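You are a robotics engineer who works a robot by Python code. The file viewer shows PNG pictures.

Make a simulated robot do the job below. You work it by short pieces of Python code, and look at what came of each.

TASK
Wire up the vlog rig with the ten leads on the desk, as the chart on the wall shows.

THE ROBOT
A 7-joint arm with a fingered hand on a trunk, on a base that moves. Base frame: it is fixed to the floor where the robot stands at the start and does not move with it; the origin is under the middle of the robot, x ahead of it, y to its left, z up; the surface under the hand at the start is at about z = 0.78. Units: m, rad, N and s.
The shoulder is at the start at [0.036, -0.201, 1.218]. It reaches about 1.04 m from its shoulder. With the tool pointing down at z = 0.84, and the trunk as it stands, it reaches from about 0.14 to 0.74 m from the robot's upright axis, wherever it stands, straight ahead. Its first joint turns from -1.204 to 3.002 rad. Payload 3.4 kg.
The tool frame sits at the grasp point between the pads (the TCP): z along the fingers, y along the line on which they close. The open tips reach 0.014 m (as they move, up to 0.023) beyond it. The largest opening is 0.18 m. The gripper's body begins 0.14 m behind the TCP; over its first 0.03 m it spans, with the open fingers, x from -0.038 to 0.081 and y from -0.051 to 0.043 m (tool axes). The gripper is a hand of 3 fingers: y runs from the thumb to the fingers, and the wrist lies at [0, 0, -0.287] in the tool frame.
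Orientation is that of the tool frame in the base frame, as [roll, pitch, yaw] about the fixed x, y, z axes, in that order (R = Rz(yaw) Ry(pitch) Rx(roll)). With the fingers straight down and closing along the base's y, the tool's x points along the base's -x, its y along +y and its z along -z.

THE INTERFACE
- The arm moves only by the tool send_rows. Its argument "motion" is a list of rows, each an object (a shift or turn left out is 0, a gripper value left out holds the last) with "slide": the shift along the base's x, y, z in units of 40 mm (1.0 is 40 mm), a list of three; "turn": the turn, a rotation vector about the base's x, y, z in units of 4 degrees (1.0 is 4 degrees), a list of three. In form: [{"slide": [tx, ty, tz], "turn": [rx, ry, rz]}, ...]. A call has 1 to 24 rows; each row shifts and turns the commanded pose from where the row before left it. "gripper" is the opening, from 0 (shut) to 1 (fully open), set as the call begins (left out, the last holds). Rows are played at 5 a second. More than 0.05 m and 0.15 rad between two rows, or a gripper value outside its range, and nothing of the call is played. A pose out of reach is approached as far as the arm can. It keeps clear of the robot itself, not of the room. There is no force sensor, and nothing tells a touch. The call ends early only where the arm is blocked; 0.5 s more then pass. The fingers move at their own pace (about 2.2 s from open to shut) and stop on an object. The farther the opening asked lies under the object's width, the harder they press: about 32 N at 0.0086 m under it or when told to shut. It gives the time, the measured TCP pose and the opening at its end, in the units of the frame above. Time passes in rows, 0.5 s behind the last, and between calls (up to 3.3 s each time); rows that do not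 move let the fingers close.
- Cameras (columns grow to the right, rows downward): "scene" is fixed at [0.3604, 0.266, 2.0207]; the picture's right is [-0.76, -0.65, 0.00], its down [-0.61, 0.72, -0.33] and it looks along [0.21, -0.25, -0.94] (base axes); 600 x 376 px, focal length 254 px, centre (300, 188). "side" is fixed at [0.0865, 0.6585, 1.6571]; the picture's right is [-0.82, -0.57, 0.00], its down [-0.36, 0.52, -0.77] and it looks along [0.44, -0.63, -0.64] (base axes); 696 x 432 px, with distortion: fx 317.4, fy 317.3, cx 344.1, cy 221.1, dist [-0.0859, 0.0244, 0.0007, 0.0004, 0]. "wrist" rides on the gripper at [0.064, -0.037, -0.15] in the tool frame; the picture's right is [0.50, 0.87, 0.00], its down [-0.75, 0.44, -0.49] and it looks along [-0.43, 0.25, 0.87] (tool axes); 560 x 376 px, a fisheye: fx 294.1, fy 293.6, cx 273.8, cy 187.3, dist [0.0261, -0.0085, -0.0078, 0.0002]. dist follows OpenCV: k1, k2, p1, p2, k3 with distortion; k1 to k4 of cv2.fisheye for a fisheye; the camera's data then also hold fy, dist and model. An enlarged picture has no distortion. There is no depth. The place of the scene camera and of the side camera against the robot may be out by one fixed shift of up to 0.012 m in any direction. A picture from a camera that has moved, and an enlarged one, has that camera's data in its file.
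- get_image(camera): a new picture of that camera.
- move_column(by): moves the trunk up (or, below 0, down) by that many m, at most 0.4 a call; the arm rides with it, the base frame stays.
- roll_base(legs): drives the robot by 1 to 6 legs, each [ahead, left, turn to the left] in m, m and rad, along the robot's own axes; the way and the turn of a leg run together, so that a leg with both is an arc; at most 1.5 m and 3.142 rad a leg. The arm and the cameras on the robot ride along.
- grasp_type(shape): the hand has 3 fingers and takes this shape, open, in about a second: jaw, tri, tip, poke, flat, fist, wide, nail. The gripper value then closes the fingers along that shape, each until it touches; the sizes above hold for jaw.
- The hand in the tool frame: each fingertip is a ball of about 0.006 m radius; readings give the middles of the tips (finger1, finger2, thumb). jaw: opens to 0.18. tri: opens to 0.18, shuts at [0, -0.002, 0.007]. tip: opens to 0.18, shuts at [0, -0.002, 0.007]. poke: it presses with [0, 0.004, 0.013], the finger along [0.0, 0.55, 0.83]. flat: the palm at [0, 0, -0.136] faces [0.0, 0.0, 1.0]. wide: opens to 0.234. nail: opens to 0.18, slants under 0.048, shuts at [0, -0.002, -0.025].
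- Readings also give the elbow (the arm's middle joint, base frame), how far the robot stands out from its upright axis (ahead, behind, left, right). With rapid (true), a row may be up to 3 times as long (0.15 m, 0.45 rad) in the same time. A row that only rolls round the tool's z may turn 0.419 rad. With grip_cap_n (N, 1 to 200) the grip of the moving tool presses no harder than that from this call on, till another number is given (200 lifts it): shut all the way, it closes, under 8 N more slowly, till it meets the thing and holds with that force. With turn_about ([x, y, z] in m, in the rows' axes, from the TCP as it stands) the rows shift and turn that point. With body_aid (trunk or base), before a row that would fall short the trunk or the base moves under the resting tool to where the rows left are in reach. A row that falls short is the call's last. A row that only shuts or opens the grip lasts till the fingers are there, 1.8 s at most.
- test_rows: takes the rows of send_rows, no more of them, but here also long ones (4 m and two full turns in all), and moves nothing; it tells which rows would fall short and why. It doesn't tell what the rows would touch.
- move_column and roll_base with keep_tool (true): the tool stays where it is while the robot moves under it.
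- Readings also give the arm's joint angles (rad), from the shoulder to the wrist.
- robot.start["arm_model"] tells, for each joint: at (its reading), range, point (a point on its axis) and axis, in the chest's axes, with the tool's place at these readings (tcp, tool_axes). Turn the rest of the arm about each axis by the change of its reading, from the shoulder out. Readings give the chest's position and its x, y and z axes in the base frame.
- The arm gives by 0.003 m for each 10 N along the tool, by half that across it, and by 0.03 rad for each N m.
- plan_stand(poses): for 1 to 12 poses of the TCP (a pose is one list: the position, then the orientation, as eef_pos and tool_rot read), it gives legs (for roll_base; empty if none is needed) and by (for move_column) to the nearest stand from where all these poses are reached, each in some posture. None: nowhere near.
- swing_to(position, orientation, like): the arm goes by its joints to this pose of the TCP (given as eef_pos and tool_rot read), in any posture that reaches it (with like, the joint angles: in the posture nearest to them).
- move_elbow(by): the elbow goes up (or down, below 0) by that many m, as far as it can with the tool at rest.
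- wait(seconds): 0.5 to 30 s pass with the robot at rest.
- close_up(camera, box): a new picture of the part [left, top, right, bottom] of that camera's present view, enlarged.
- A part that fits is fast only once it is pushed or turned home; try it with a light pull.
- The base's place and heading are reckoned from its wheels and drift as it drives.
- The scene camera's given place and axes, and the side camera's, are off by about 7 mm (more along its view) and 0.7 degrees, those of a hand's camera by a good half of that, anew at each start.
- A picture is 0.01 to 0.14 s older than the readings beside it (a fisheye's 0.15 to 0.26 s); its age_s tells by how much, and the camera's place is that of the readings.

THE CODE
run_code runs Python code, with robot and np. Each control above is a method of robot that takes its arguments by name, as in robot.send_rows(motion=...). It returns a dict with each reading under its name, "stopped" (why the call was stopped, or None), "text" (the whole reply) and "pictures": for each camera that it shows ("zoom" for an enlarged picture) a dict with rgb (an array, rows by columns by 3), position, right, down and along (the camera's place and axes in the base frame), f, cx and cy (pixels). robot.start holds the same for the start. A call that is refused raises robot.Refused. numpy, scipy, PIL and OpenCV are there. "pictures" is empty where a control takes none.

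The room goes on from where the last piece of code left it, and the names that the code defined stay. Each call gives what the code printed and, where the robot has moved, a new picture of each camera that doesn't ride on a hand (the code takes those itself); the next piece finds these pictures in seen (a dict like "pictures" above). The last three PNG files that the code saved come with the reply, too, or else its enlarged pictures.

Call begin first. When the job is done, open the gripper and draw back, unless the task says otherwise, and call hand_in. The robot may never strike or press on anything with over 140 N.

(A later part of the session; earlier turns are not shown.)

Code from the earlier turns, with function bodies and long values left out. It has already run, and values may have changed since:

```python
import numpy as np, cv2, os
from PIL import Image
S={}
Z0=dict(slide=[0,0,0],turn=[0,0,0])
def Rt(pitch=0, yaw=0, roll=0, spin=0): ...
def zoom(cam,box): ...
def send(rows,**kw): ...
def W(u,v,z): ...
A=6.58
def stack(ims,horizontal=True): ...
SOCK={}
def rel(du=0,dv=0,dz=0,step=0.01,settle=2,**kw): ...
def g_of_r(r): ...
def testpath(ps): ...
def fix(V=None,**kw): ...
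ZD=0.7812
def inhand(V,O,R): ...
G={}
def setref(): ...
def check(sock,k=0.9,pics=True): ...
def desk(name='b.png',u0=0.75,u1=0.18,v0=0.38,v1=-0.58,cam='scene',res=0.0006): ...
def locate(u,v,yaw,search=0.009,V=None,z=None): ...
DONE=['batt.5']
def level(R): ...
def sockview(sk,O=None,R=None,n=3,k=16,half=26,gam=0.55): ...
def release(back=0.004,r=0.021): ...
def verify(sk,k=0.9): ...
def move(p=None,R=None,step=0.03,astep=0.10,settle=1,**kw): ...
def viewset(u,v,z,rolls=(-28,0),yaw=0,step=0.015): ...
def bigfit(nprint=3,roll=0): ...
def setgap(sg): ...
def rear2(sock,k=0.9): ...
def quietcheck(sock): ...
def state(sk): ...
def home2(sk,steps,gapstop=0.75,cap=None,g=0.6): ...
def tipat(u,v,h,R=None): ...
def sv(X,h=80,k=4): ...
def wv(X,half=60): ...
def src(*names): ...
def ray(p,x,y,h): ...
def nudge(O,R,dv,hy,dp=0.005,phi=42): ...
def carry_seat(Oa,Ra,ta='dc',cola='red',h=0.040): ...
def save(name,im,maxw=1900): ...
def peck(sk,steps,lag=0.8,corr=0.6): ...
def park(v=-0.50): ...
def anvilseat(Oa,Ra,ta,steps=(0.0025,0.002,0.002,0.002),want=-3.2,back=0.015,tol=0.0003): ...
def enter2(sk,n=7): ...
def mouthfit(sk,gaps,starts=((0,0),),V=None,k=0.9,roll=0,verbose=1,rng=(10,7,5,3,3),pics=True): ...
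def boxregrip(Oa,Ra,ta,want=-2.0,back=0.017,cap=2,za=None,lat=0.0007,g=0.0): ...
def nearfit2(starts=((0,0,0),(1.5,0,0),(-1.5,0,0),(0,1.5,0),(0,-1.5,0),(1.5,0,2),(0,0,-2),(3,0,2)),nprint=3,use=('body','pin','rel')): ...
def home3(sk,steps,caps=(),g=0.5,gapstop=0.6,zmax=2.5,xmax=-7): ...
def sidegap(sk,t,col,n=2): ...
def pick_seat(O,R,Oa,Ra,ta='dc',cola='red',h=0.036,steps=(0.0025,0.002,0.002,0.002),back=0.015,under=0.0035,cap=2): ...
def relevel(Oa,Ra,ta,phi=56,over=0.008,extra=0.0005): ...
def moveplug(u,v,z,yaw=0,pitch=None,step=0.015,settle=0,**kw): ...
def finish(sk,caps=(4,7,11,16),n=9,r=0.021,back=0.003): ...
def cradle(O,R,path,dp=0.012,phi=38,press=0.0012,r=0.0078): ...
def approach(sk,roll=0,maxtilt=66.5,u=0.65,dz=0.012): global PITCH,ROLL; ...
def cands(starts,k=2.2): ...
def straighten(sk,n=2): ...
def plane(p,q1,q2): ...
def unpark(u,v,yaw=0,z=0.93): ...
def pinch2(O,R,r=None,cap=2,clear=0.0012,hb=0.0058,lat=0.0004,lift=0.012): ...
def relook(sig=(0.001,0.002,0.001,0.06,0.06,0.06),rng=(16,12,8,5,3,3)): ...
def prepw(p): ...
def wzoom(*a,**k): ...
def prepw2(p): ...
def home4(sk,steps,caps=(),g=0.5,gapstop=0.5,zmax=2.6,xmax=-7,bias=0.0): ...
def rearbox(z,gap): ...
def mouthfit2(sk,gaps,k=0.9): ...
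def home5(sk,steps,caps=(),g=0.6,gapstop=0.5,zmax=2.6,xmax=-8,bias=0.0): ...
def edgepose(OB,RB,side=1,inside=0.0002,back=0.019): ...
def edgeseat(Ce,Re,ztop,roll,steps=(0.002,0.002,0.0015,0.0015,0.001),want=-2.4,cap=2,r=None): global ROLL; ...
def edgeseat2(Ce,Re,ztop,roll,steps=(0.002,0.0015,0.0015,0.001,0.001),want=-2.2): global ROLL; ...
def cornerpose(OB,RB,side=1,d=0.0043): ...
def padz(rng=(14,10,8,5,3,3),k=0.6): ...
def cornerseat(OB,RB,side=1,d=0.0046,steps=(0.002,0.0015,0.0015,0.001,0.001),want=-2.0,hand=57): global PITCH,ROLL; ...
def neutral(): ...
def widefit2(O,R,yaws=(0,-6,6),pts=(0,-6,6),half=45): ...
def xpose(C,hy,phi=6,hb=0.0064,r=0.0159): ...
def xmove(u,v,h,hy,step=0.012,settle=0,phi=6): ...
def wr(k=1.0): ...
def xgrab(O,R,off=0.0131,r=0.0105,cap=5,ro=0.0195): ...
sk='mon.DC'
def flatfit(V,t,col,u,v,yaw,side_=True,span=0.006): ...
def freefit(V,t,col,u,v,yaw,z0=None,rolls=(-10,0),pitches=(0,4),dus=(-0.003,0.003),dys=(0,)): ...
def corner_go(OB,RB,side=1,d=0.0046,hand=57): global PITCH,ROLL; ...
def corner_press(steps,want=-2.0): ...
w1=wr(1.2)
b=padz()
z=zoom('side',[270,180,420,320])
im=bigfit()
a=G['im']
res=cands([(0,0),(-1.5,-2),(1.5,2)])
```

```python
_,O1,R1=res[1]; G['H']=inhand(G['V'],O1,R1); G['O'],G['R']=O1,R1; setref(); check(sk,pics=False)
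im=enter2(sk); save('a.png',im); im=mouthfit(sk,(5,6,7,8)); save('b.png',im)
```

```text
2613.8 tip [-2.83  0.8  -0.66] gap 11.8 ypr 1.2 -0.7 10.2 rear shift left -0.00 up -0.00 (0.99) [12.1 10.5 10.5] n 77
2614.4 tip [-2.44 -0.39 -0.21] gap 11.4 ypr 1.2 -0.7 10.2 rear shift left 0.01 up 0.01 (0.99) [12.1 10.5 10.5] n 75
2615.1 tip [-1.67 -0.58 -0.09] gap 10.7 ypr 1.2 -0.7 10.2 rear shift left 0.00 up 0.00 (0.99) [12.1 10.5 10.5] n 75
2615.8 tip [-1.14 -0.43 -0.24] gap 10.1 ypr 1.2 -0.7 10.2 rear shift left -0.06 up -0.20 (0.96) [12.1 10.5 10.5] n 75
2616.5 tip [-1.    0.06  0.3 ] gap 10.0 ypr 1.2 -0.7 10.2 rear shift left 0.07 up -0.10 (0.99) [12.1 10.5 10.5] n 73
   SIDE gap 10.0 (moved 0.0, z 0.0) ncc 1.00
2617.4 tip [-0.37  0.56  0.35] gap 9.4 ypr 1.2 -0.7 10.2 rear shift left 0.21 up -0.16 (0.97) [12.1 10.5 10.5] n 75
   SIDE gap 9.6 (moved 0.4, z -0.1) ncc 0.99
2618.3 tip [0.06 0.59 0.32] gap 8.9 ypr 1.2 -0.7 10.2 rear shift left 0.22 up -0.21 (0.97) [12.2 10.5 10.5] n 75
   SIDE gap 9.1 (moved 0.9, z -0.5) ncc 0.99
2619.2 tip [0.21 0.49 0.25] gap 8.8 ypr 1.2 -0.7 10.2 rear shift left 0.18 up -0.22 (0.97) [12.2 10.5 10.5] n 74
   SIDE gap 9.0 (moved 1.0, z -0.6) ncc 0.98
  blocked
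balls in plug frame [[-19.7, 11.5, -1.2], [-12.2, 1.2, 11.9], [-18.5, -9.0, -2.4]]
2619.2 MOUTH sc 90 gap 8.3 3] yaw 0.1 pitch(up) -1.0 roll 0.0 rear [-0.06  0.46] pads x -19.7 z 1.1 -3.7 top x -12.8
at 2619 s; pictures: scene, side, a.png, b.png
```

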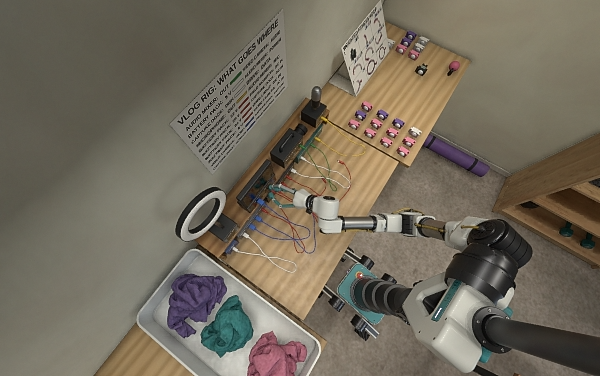

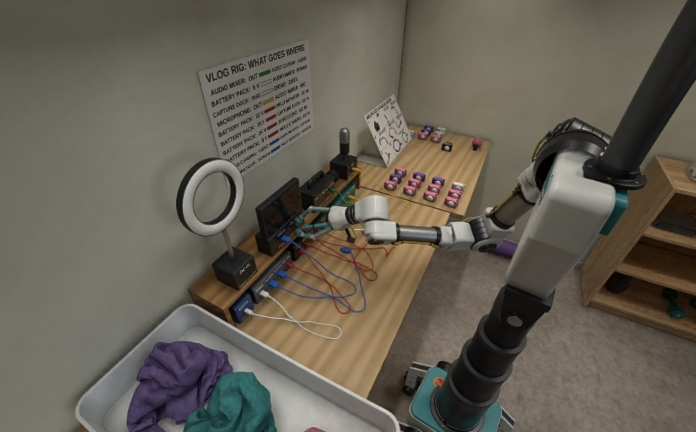

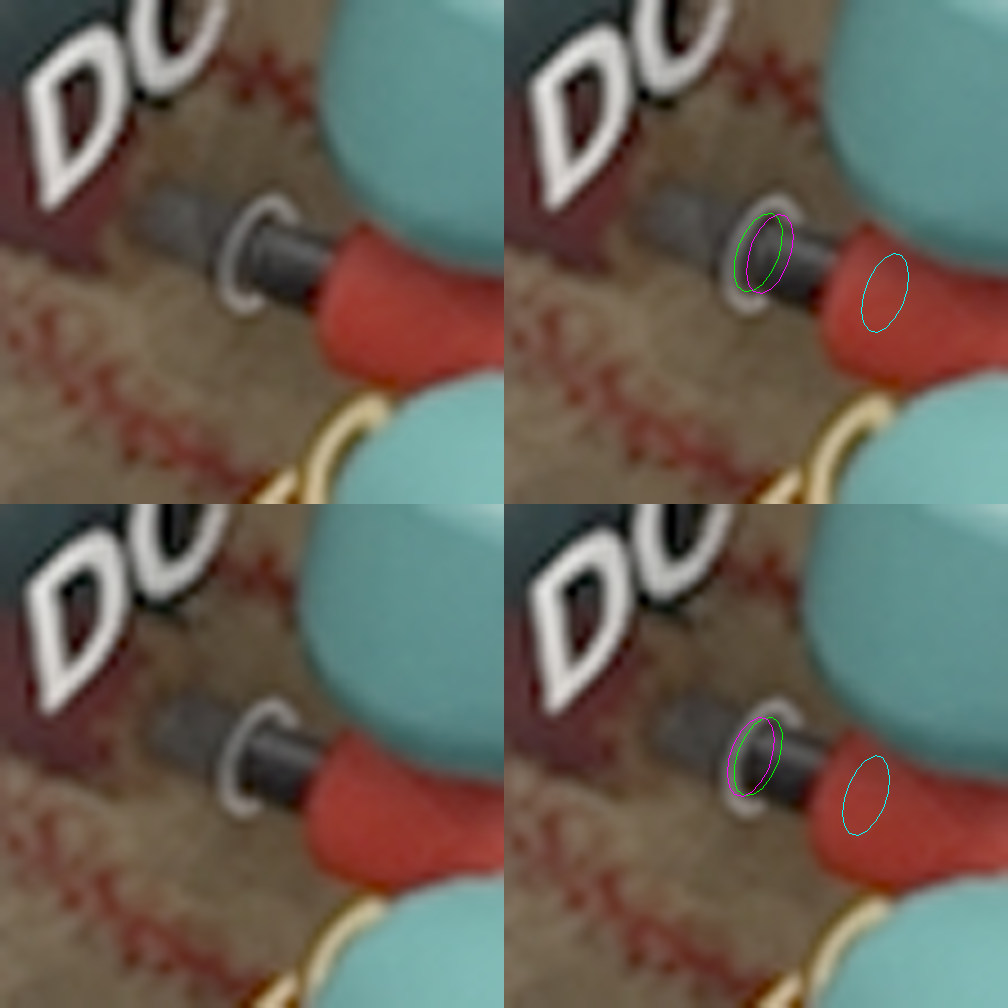

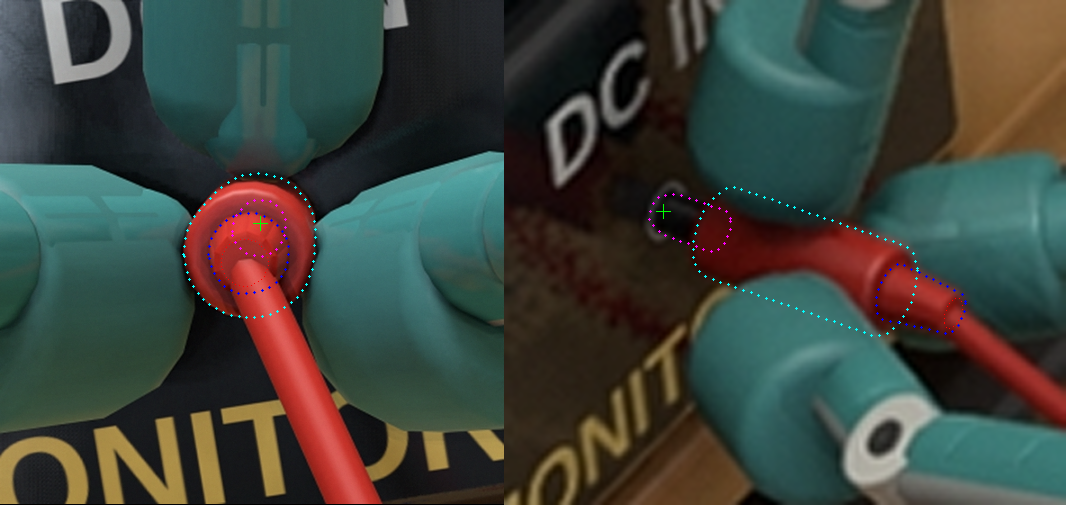

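```python
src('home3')
for i in range(2):
    rel(du=0.001,step=0.001,settle=2); im=mouthfit(sk,(G['gap']-1,G['gap'],G['gap']-2))
save('b.png',im); save('a.png',sockview(sk,G['O'],G['R'],half=28,k=9))
```

```text
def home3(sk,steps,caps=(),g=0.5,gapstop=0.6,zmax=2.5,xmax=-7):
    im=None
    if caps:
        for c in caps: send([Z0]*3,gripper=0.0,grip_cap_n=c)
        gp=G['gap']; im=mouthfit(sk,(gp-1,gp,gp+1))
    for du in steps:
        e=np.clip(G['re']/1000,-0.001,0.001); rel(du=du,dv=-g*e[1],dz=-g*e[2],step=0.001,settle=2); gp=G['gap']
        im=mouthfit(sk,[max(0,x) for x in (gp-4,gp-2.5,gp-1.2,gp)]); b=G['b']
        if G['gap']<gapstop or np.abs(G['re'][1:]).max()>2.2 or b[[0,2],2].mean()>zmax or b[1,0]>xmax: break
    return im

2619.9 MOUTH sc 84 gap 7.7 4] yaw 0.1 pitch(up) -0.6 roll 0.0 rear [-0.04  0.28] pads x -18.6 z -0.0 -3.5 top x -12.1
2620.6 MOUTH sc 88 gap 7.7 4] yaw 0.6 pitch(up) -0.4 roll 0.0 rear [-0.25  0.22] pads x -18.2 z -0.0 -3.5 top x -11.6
at 2621 s; pictures: scene, side, b.png, a.png
```

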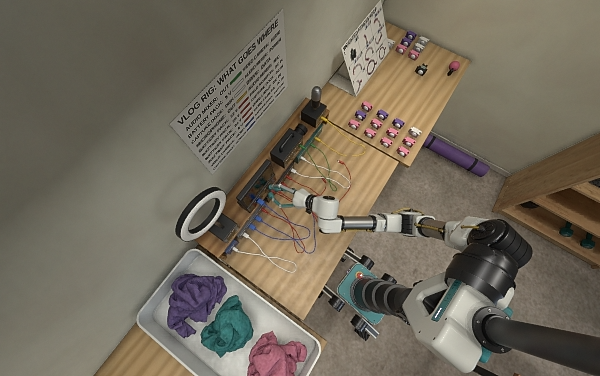

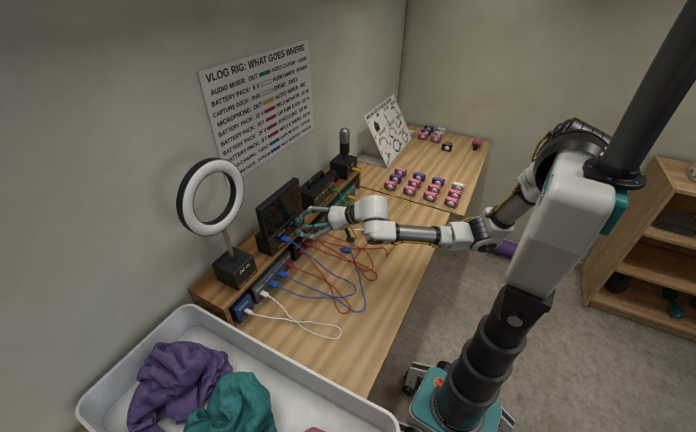

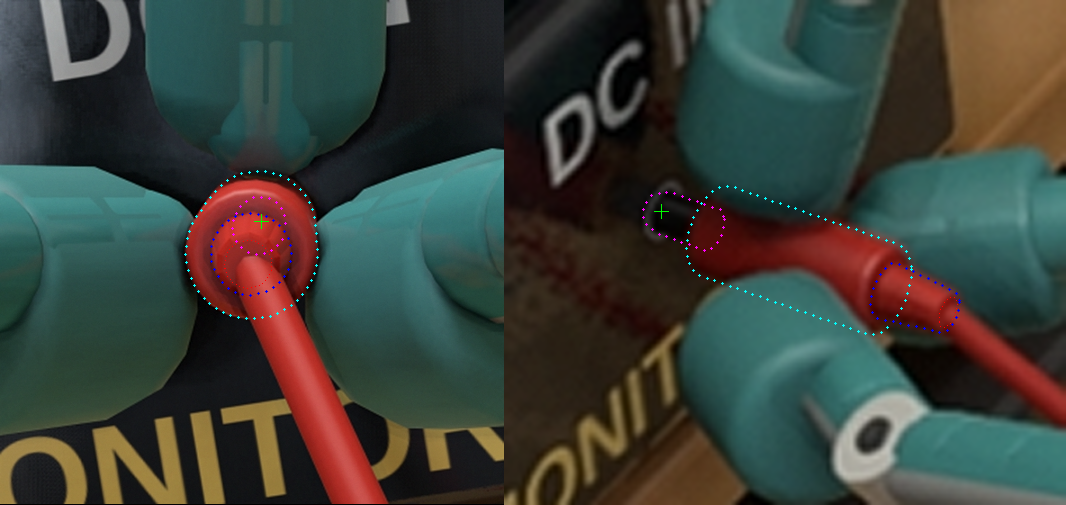

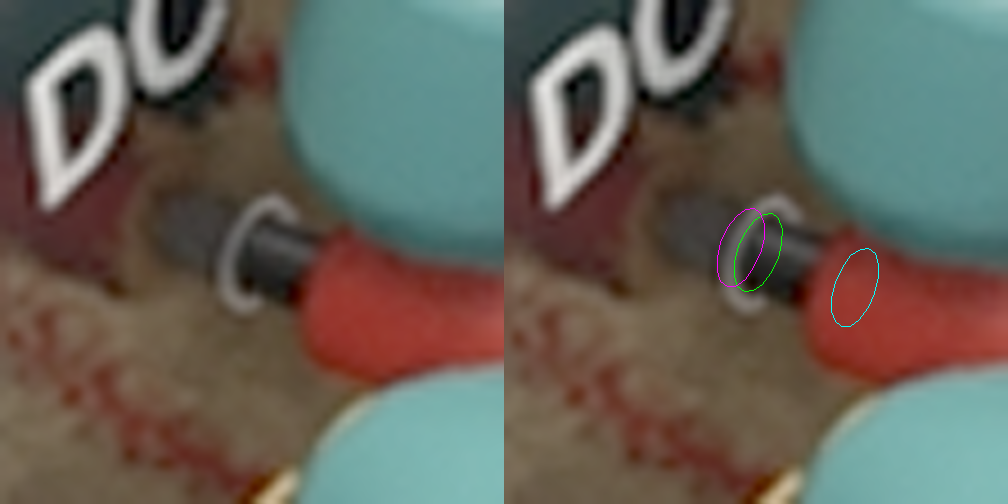

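```python
rel(du=-0.0008,step=0.001,settle=1)
im=home3(sk,[0.0015,0.002,0.002],caps=(4,7,11,16)); save('a.png',im)
```

```text
2624.0 MOUTH sc 60 gap 7.7  yaw -1.4 pitch(up) -2.3 roll -0.0 rear [0.66 1.05] pads x -17.7 z 1.7 -1.4 top x -14.3
2624.9 MOUTH sc 55 gap 7.6  yaw -1.6 pitch(up) -0.9 roll -0.0 rear [0.71 0.42] pads x -17.0 z 2.4 -1.0 top x -12.5
2626.0 MOUTH sc 64 gap 6.5 3] yaw -0.8 pitch(up) 0.1 roll 0.0 rear [ 0.35 -0.04] pads x -16.9 z 2.8 -0.6 top x -14.4
2627.1 MOUTH sc 53 gap 5.8 3] yaw 0.5 pitch(up) 1.6 roll -0.0 rear [-0.21 -0.75] pads x -16.7 z 3.0 -0.1 top x -13.5
at 2627 s; pictures: scene, side, a.png
```

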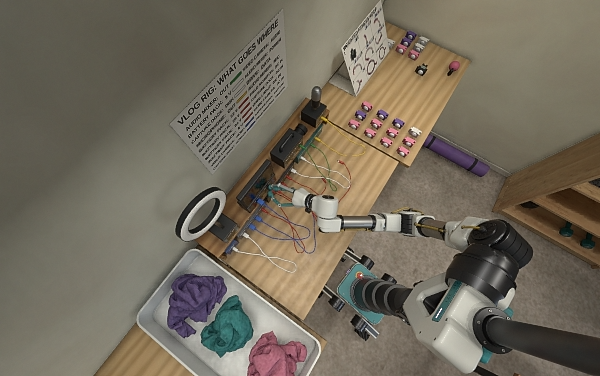

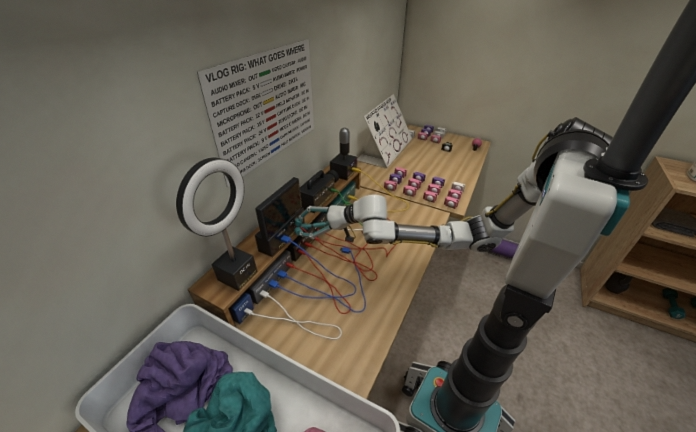

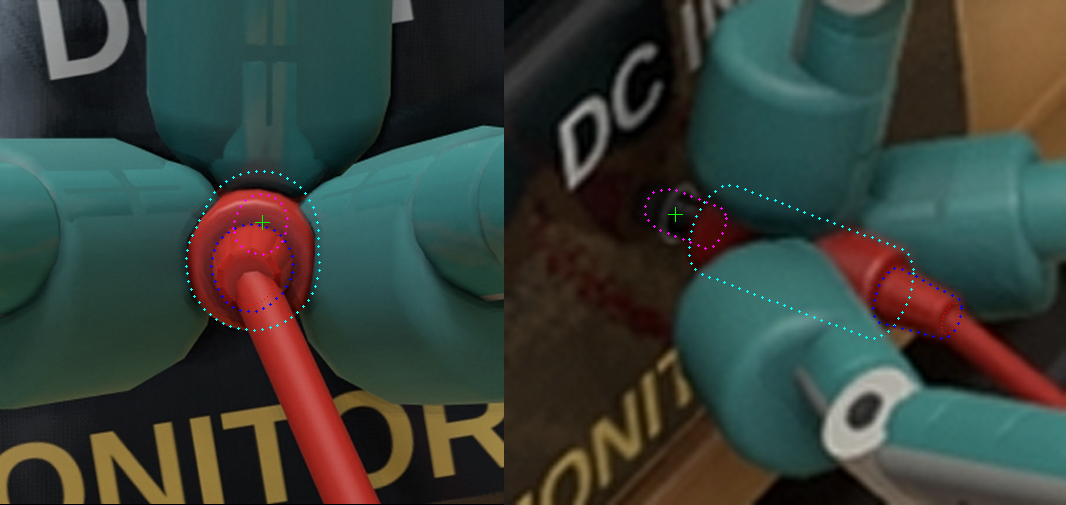

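```python
im=home3(sk,[0.002]*7); save('a.png',im); print(G['gap'])
```

```text
2628.8 MOUTH sc 65 gap 4.6 3] yaw 1.1 pitch(up) 2.0 roll -0.0 rear [-0.51 -0.91] pads x -17.1 z 3.7 -0.2 top x -14.2
2630.5 MOUTH sc 61 gap 3.6 3] yaw 0.6 pitch(up) 1.7 roll -0.0 rear [-0.28 -0.8 ] pads x -17.0 z 3.5 -0.7 top x -14.4
2632.2 MOUTH sc 49 gap 0.7 3] yaw 0.3 pitch(up) 0.2 roll -0.0 rear [-0.15 -0.11] pads x -17.9 z 3.5 -0.3 top x -14.3
2633.9 MOUTH sc 35 gap -0.1 3] yaw 0.5 pitch(up) -0.5 roll 0.0 rear [-0.23  0.24] pads x -17.5 z 3.6 -0.3 top x -14.0
-0.12003555373951702
at 2634 s; pictures: scene, side, a.png
```

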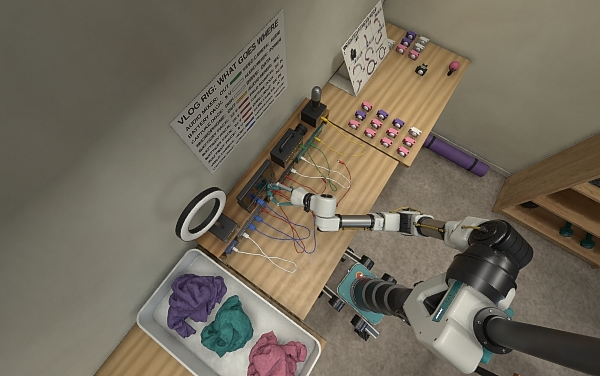

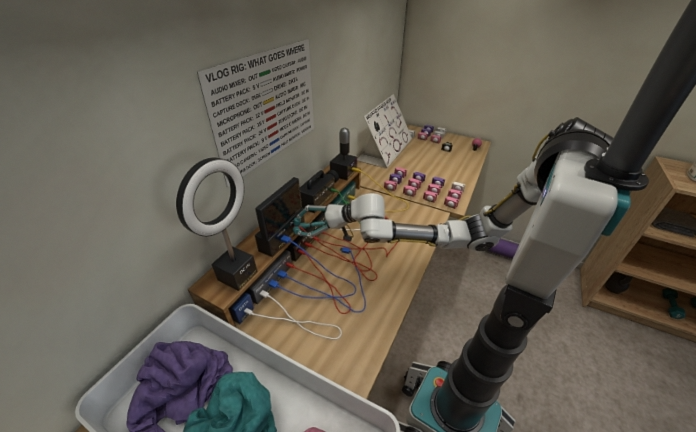

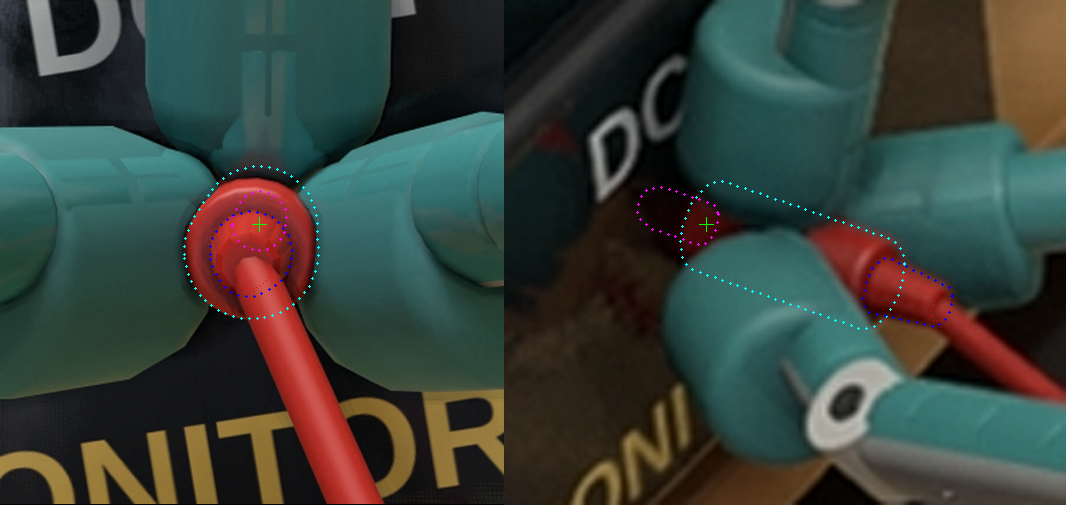

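```python
home3(sk,[0.001]); release(back=0.003,r=0.021); im2=verify(sk); save('a.png',im2)
```

```text
2635.4 MOUTH sc 64 gap -4.3 3] yaw -0.1 pitch(up) 0.3 roll 0.0 rear [ 0.05 -0.13] pads x -21.0 z 3.9 0.1 top x -18.0
VERIFY sc 162 O [711.8 -18.3 931.6] yaw -0.0 pitch(up) 1.0 roll 0.0 gap 0.3 [(155, np.float64(0.2)), (152, np.float64(-0.0))]
at 2642 s; pictures: scene, side, a.png
```

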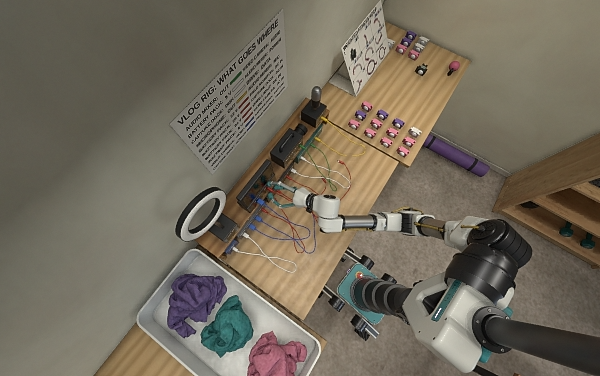

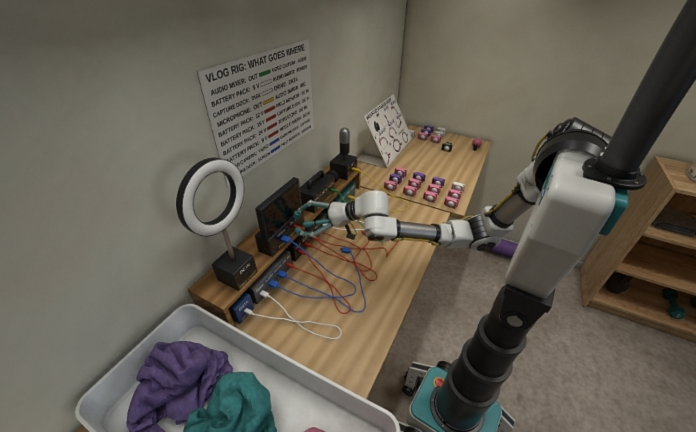

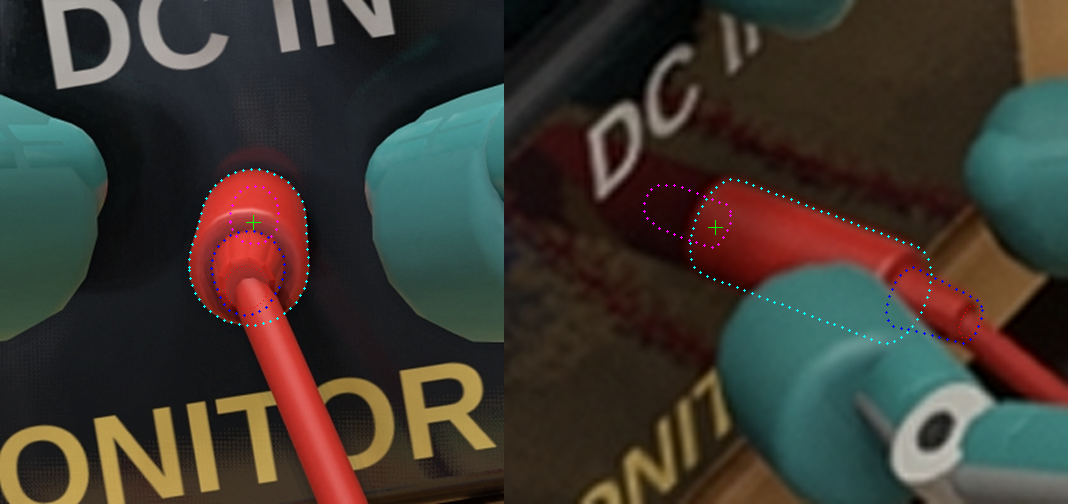

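```python
DONE.append('mon.DC'); ROLL=0; PITCH=0
park(-0.48); print(S['elbow']); im=stack([sidegap('mon.DC','dc','red'),sidegap('mon.VIDEO','hdmi','blue')]); save('a.png',im); desk('b.png',v0=0.2,v1=-0.42,u1=0.30,res=0.0004)
z=zoom('side',[290,180,420,310]); Image.fromarray(z['rgb']).save('c.png')
```

```text
[0.0301, -0.4817, 1.1761]
mon.DC [(173, -0.07), (172, -0.08), (158, -0.1), (151, -0.09)]
mon.VIDEO [(443, 0.33), (437, 0.33), (437, 0.32), (433, 0.32)]
at 2649 s; pictures: scene, side, a.png, b.png, c.png
```

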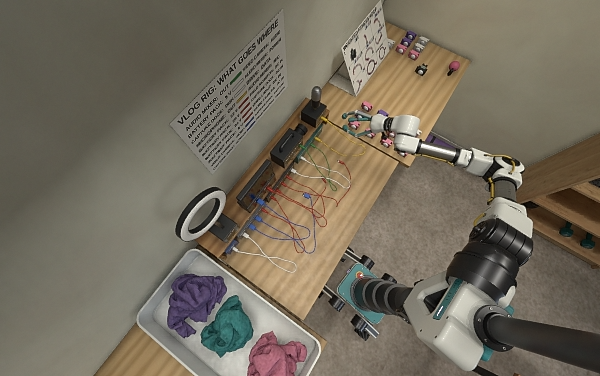

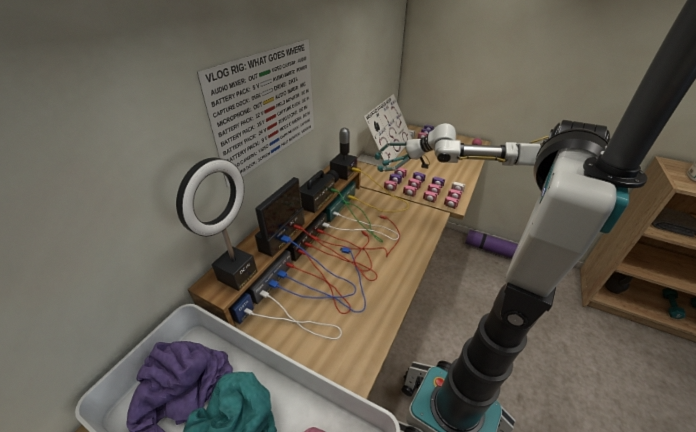

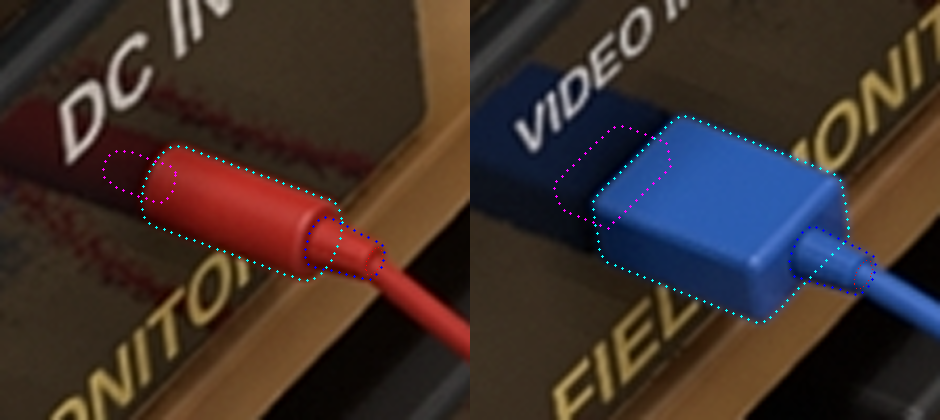

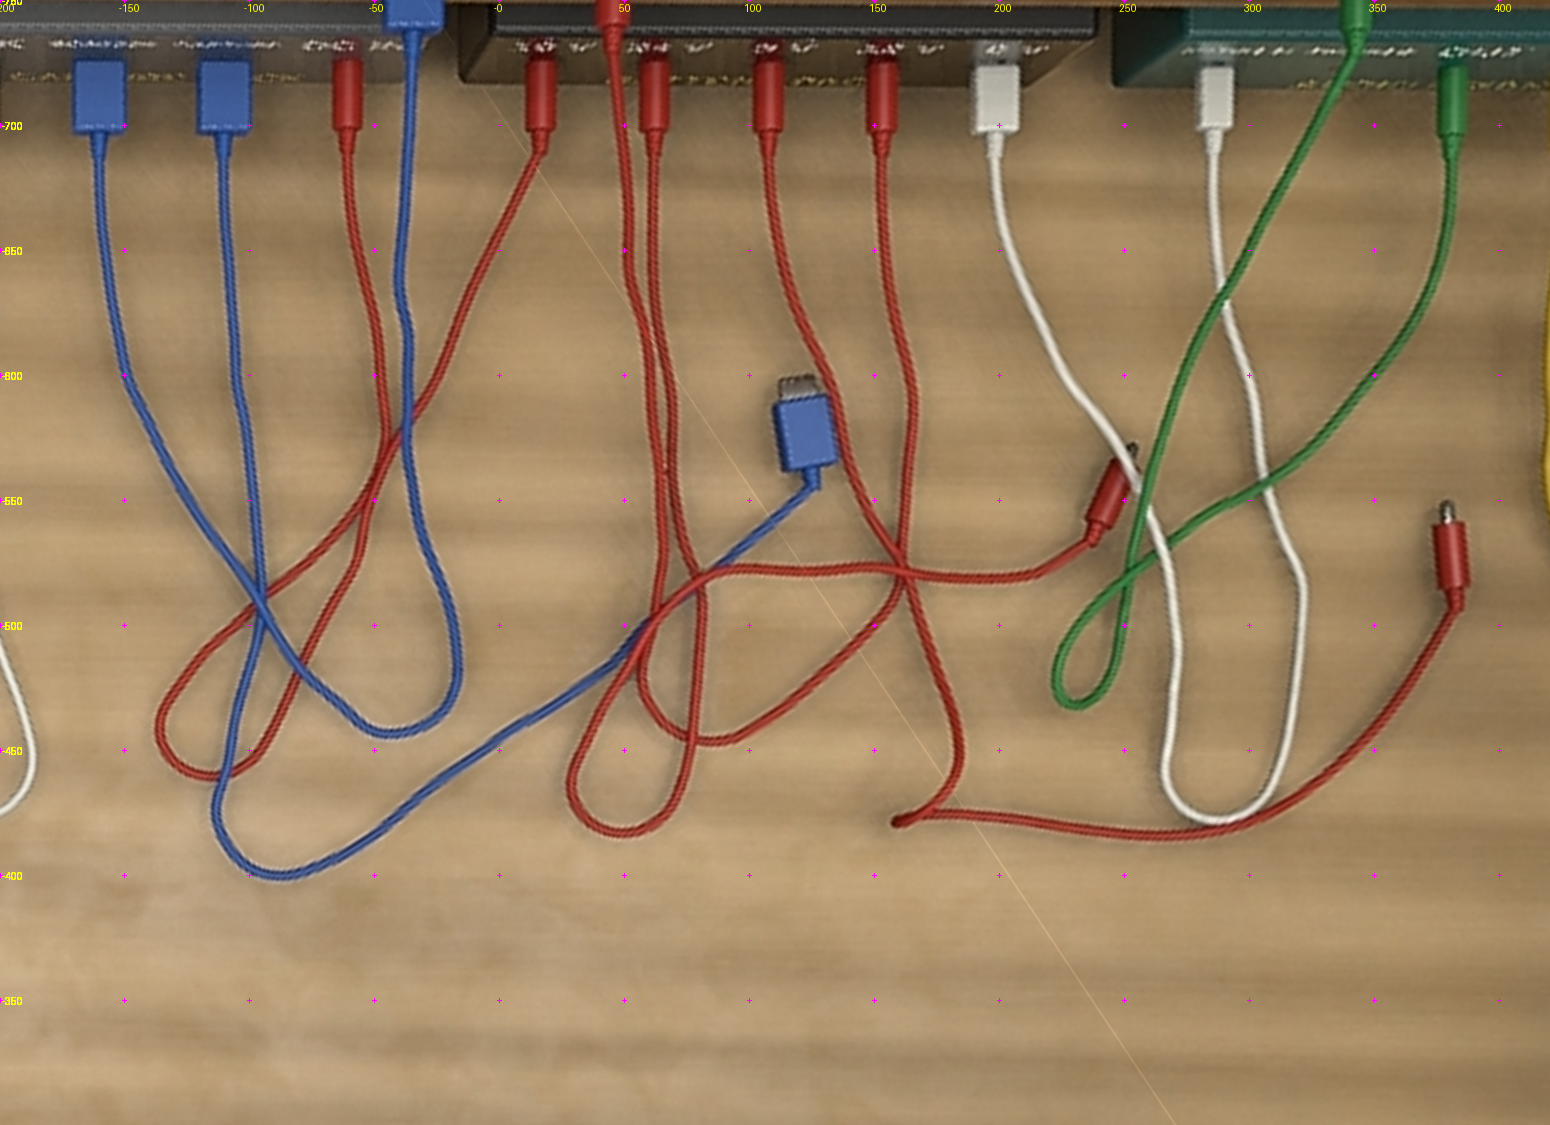

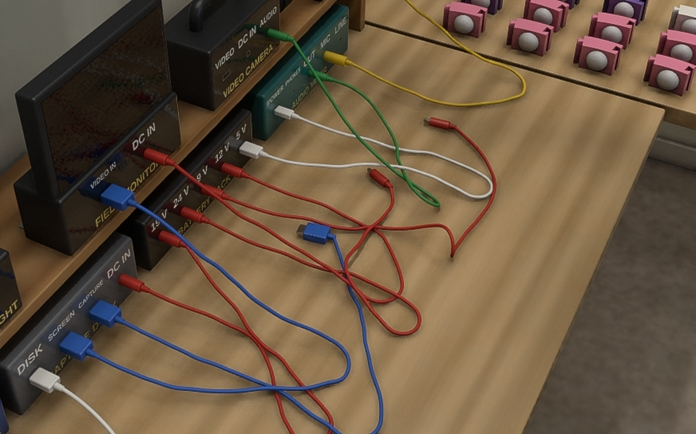

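```python
sk='ring.DC'; G.update(t='dc',col='red')
unpark(0.55,-0.22,yaw=-15,z=0.93); fix(maxt=4); send([Z0],gripper=g_of_r(0.0078),grip_cap_n=3)
Rg=Rt(38,A-22,0,30); move(W(0.535,-0.235,ZD+0.06),Rg,settle=3); V=fix(maxt=4)
O,R,im=locate(0.555,-0.252,-24,search=0.008,V=V); save('a.png',stack([im,wr(1.5)]))
```

```text
coarse [ 554.7 -254.1  -23.9] -0.9
 fit 0body:123/127 0pin:7/15 0rel:6/10 sd [0.39 0.19 0.28 0.01 0.35 0.12]
O [ 554.3 -253.9  787.4] yaw -24.1 pitch(up) -0.3 roll -0.0
at 2655 s; pictures: scene, side, a.png
```

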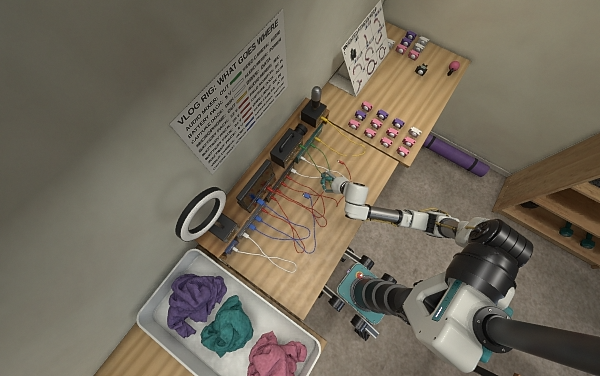

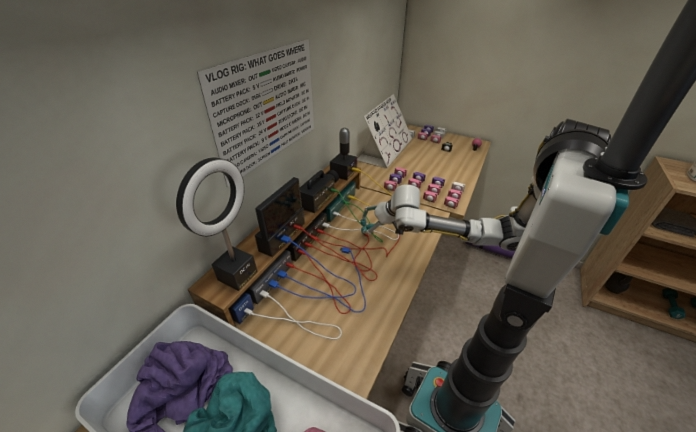

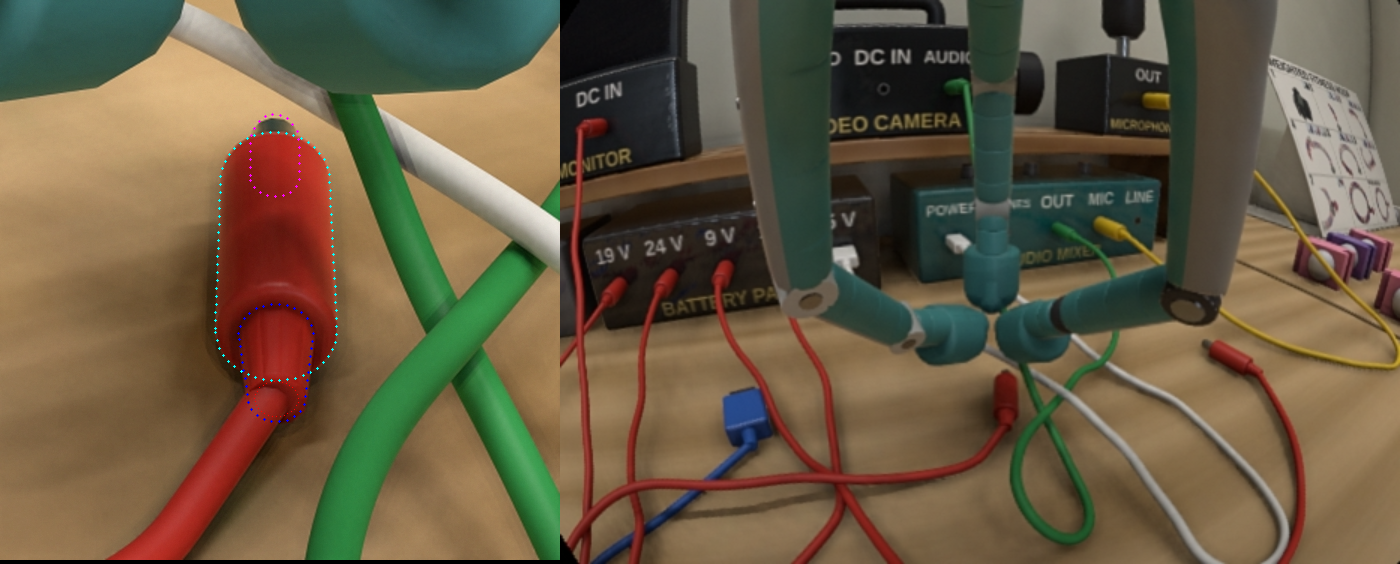

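```python
im=cradle(O,level(R),[(-0.004,0.003,0),(-0.002,0.03,0),(0.008,0.064,5),(0.013,0.052,7)],dp=0.015); V=fix(maxt=4)
O,R,im2=locate(0.567,-0.200,-17,search=0.012,V=V); save('a.png',stack([im,im2])); save('b.png',wr(1.5))
```

```text
servo [ 1.34 -0.16 -0.13] [-0.02  0.22 -0.37] 61
 servo [ 0.05  0.17 -0.9 ] [-0.37 -0.    0.14] 64
 servo [ 0.17 -0.57  0.08] [ 0.31 -0.11  0.14] 64
2661.3 sides [7.5 8.6] top 8.1 z [7.3 7.1 6.6] 0.0044
2668.2 sides [8.3 8.8] top 8.5 z [7.4 7.1 6.7] 0.0041
 coarse [ 582.3 -207.   -23.8] -0.92
 fit 0body:125/128 0pin:1/6 0rel:22/25 sd [0.38 0.14 0.23 0.01 0.25 0.15]
O [ 582.1 -206.9  787.3] yaw -23.6 pitch(up) 0.5 roll -0.0
at 2670 s; pictures: scene, side, a.png, b.png
```

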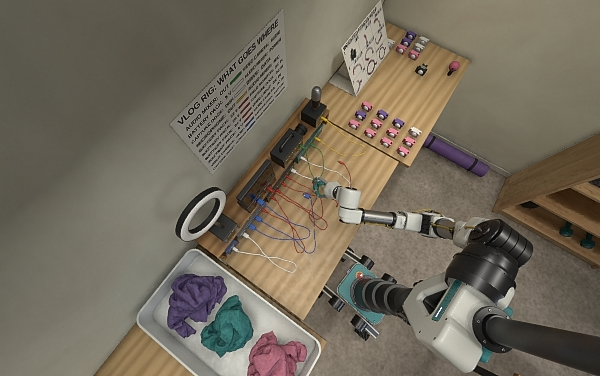

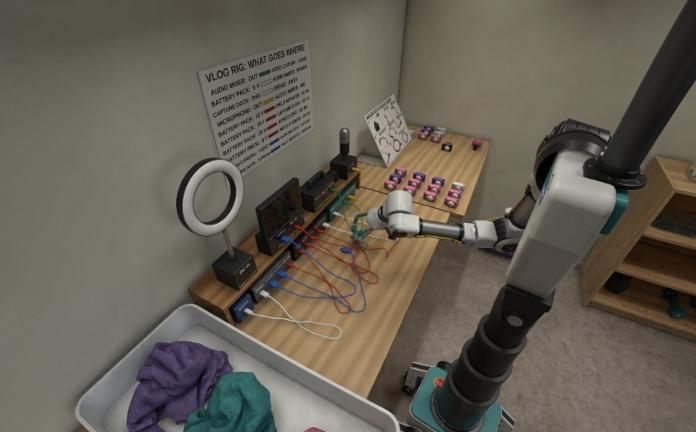

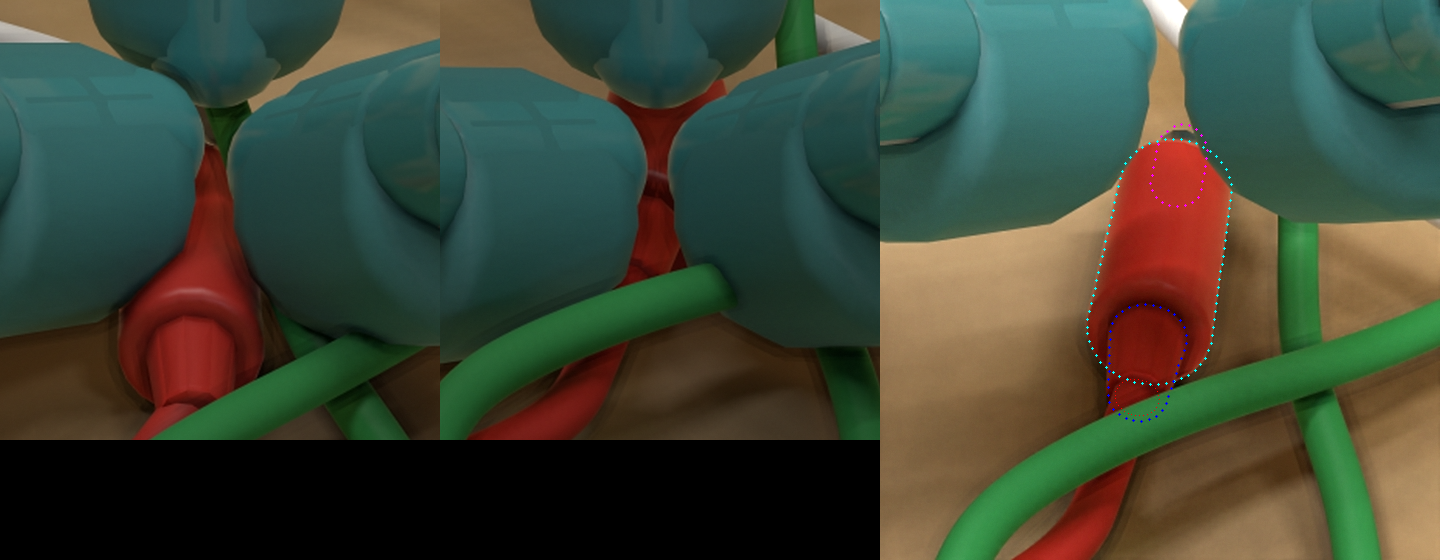

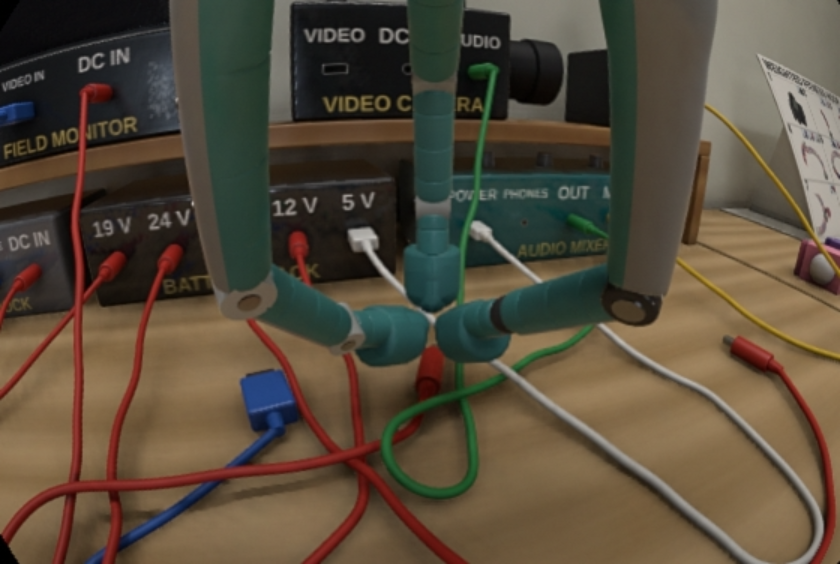

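```python
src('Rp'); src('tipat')
rel(dz=0.05,step=0.02,settle=0); park(-0.48); desk('b.png',v0=0.0,v1=-0.42,u0=0.72,u1=0.38,res=0.0003)
z=zoom('side',[320,195,410,285]); Image.fromarray(z['rgb']).save('c.png')
```

```text
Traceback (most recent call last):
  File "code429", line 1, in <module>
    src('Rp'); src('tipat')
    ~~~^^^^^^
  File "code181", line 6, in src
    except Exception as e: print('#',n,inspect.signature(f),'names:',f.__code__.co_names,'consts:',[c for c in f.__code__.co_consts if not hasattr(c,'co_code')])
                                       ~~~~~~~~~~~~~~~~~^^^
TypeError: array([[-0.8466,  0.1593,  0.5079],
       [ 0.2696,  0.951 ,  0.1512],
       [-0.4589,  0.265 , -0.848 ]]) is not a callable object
at 2670 s; pictures: none, as the robot has not moved
```

```python
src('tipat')
rel(dz=0.05,step=0.02,settle=0); park(-0.48); desk('b.png',v0=0.0,v1=-0.42,u0=0.72,u1=0.38,res=0.0003)
z=zoom('side',[320,195,410,285]); Image.fromarray(z['rgb']).save('c.png')
```

```text
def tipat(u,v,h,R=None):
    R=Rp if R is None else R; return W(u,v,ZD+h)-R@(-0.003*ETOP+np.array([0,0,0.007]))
at 2676 s; pictures: scene, side, b.png, c.png
```

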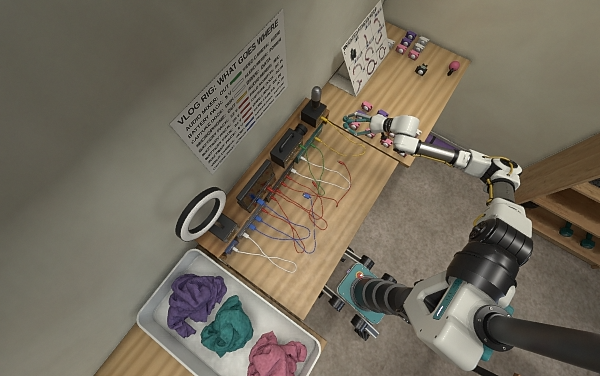

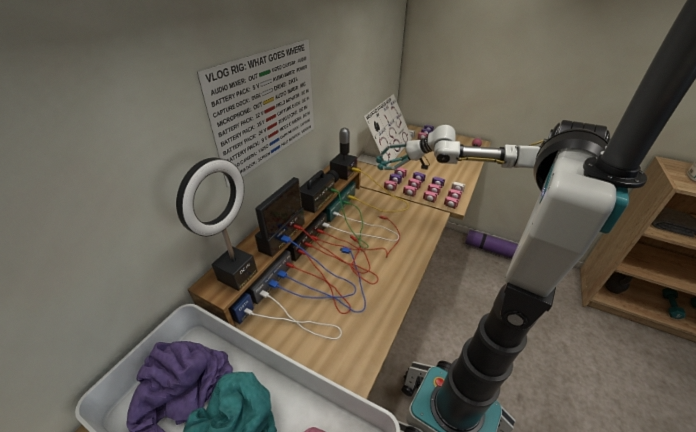

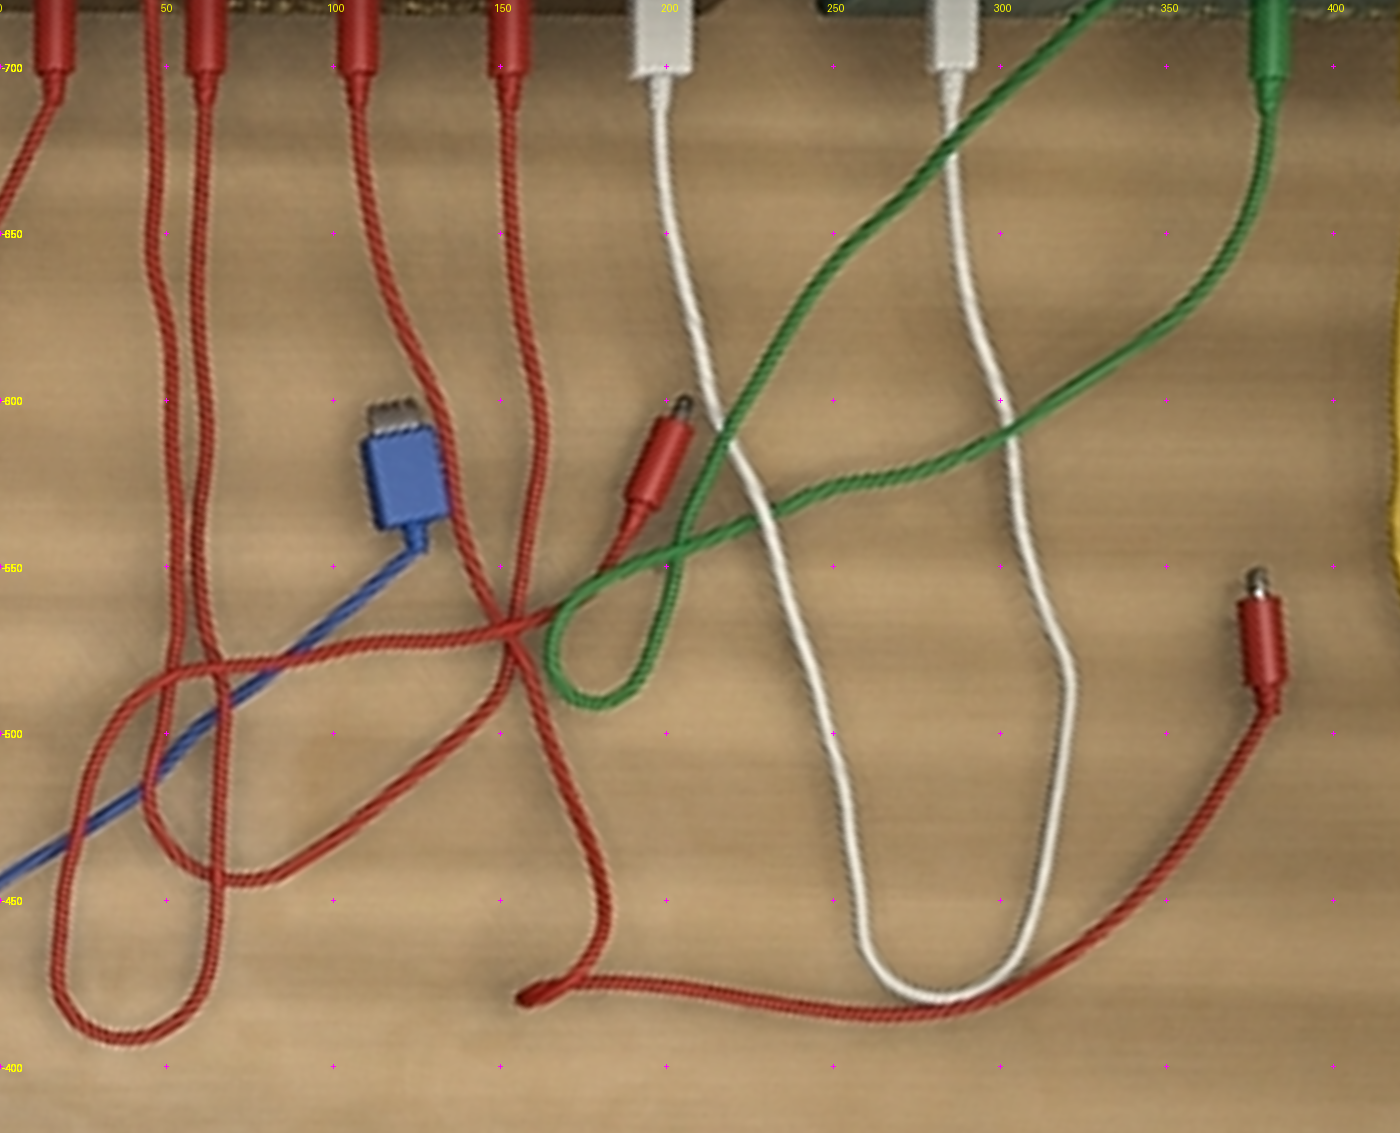

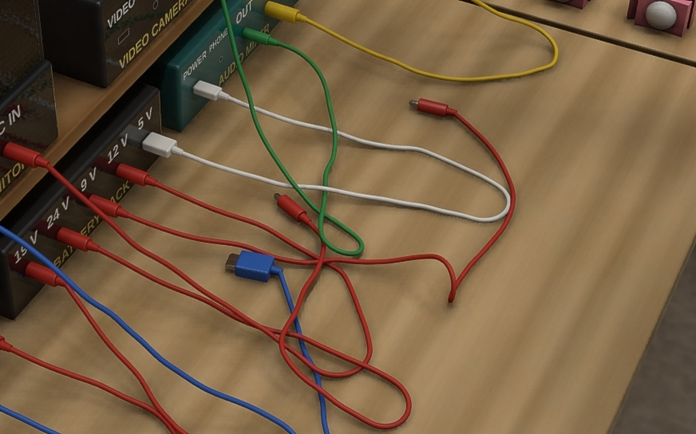

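```python
unpark(0.50,-0.25,yaw=10,z=0.96); send([Z0],gripper=g_of_r(0.078),grip_cap_n=5); send([Z0]*3)
Rh=Rt(-12,A+70,0,30); ft=np.array(S['fingertips']); print(ft)
def topat(u,v,h,R=None): 
    R=Rh if R is None else R; return W(u,v,ZD+h)-R@np.array(S['fingertips'][1])
print(testpath([(topat(0.514,-0.181,0.12),Rh),(topat(0.514,-0.181,0.008),Rh),(topat(0.49,-0.26,0.008),Rh)]))
move(topat(0.514,-0.181,0.13),Rh,settle=0); move(topat(0.514,-0.181,0.04),Rh,settle=3); V=fix(maxt=4); print(V['n'],S['elbow'])
save('a.png',wr(2)); z=zoom('side',[320,195,410,285]); Image.fromarray(z['rgb']).save('c.png')
```

```text
[[ 0.0664  0.0387  0.0081]
 [-0.0682  0.0392  0.0067]
 [ 0.0001 -0.0783  0.0081]]
every row is in reach
fingertips at the last pose, as now bent (base frame): [[0.425, -0.299, 0.812], [0.518, -0.203, 0.789], [0.556, -0.33, 0.812]]
WEAK localisation 5
5 [0.2569, -0.3782, 1.1717]
at 2687 s; pictures: scene, side, a.png, c.png
```

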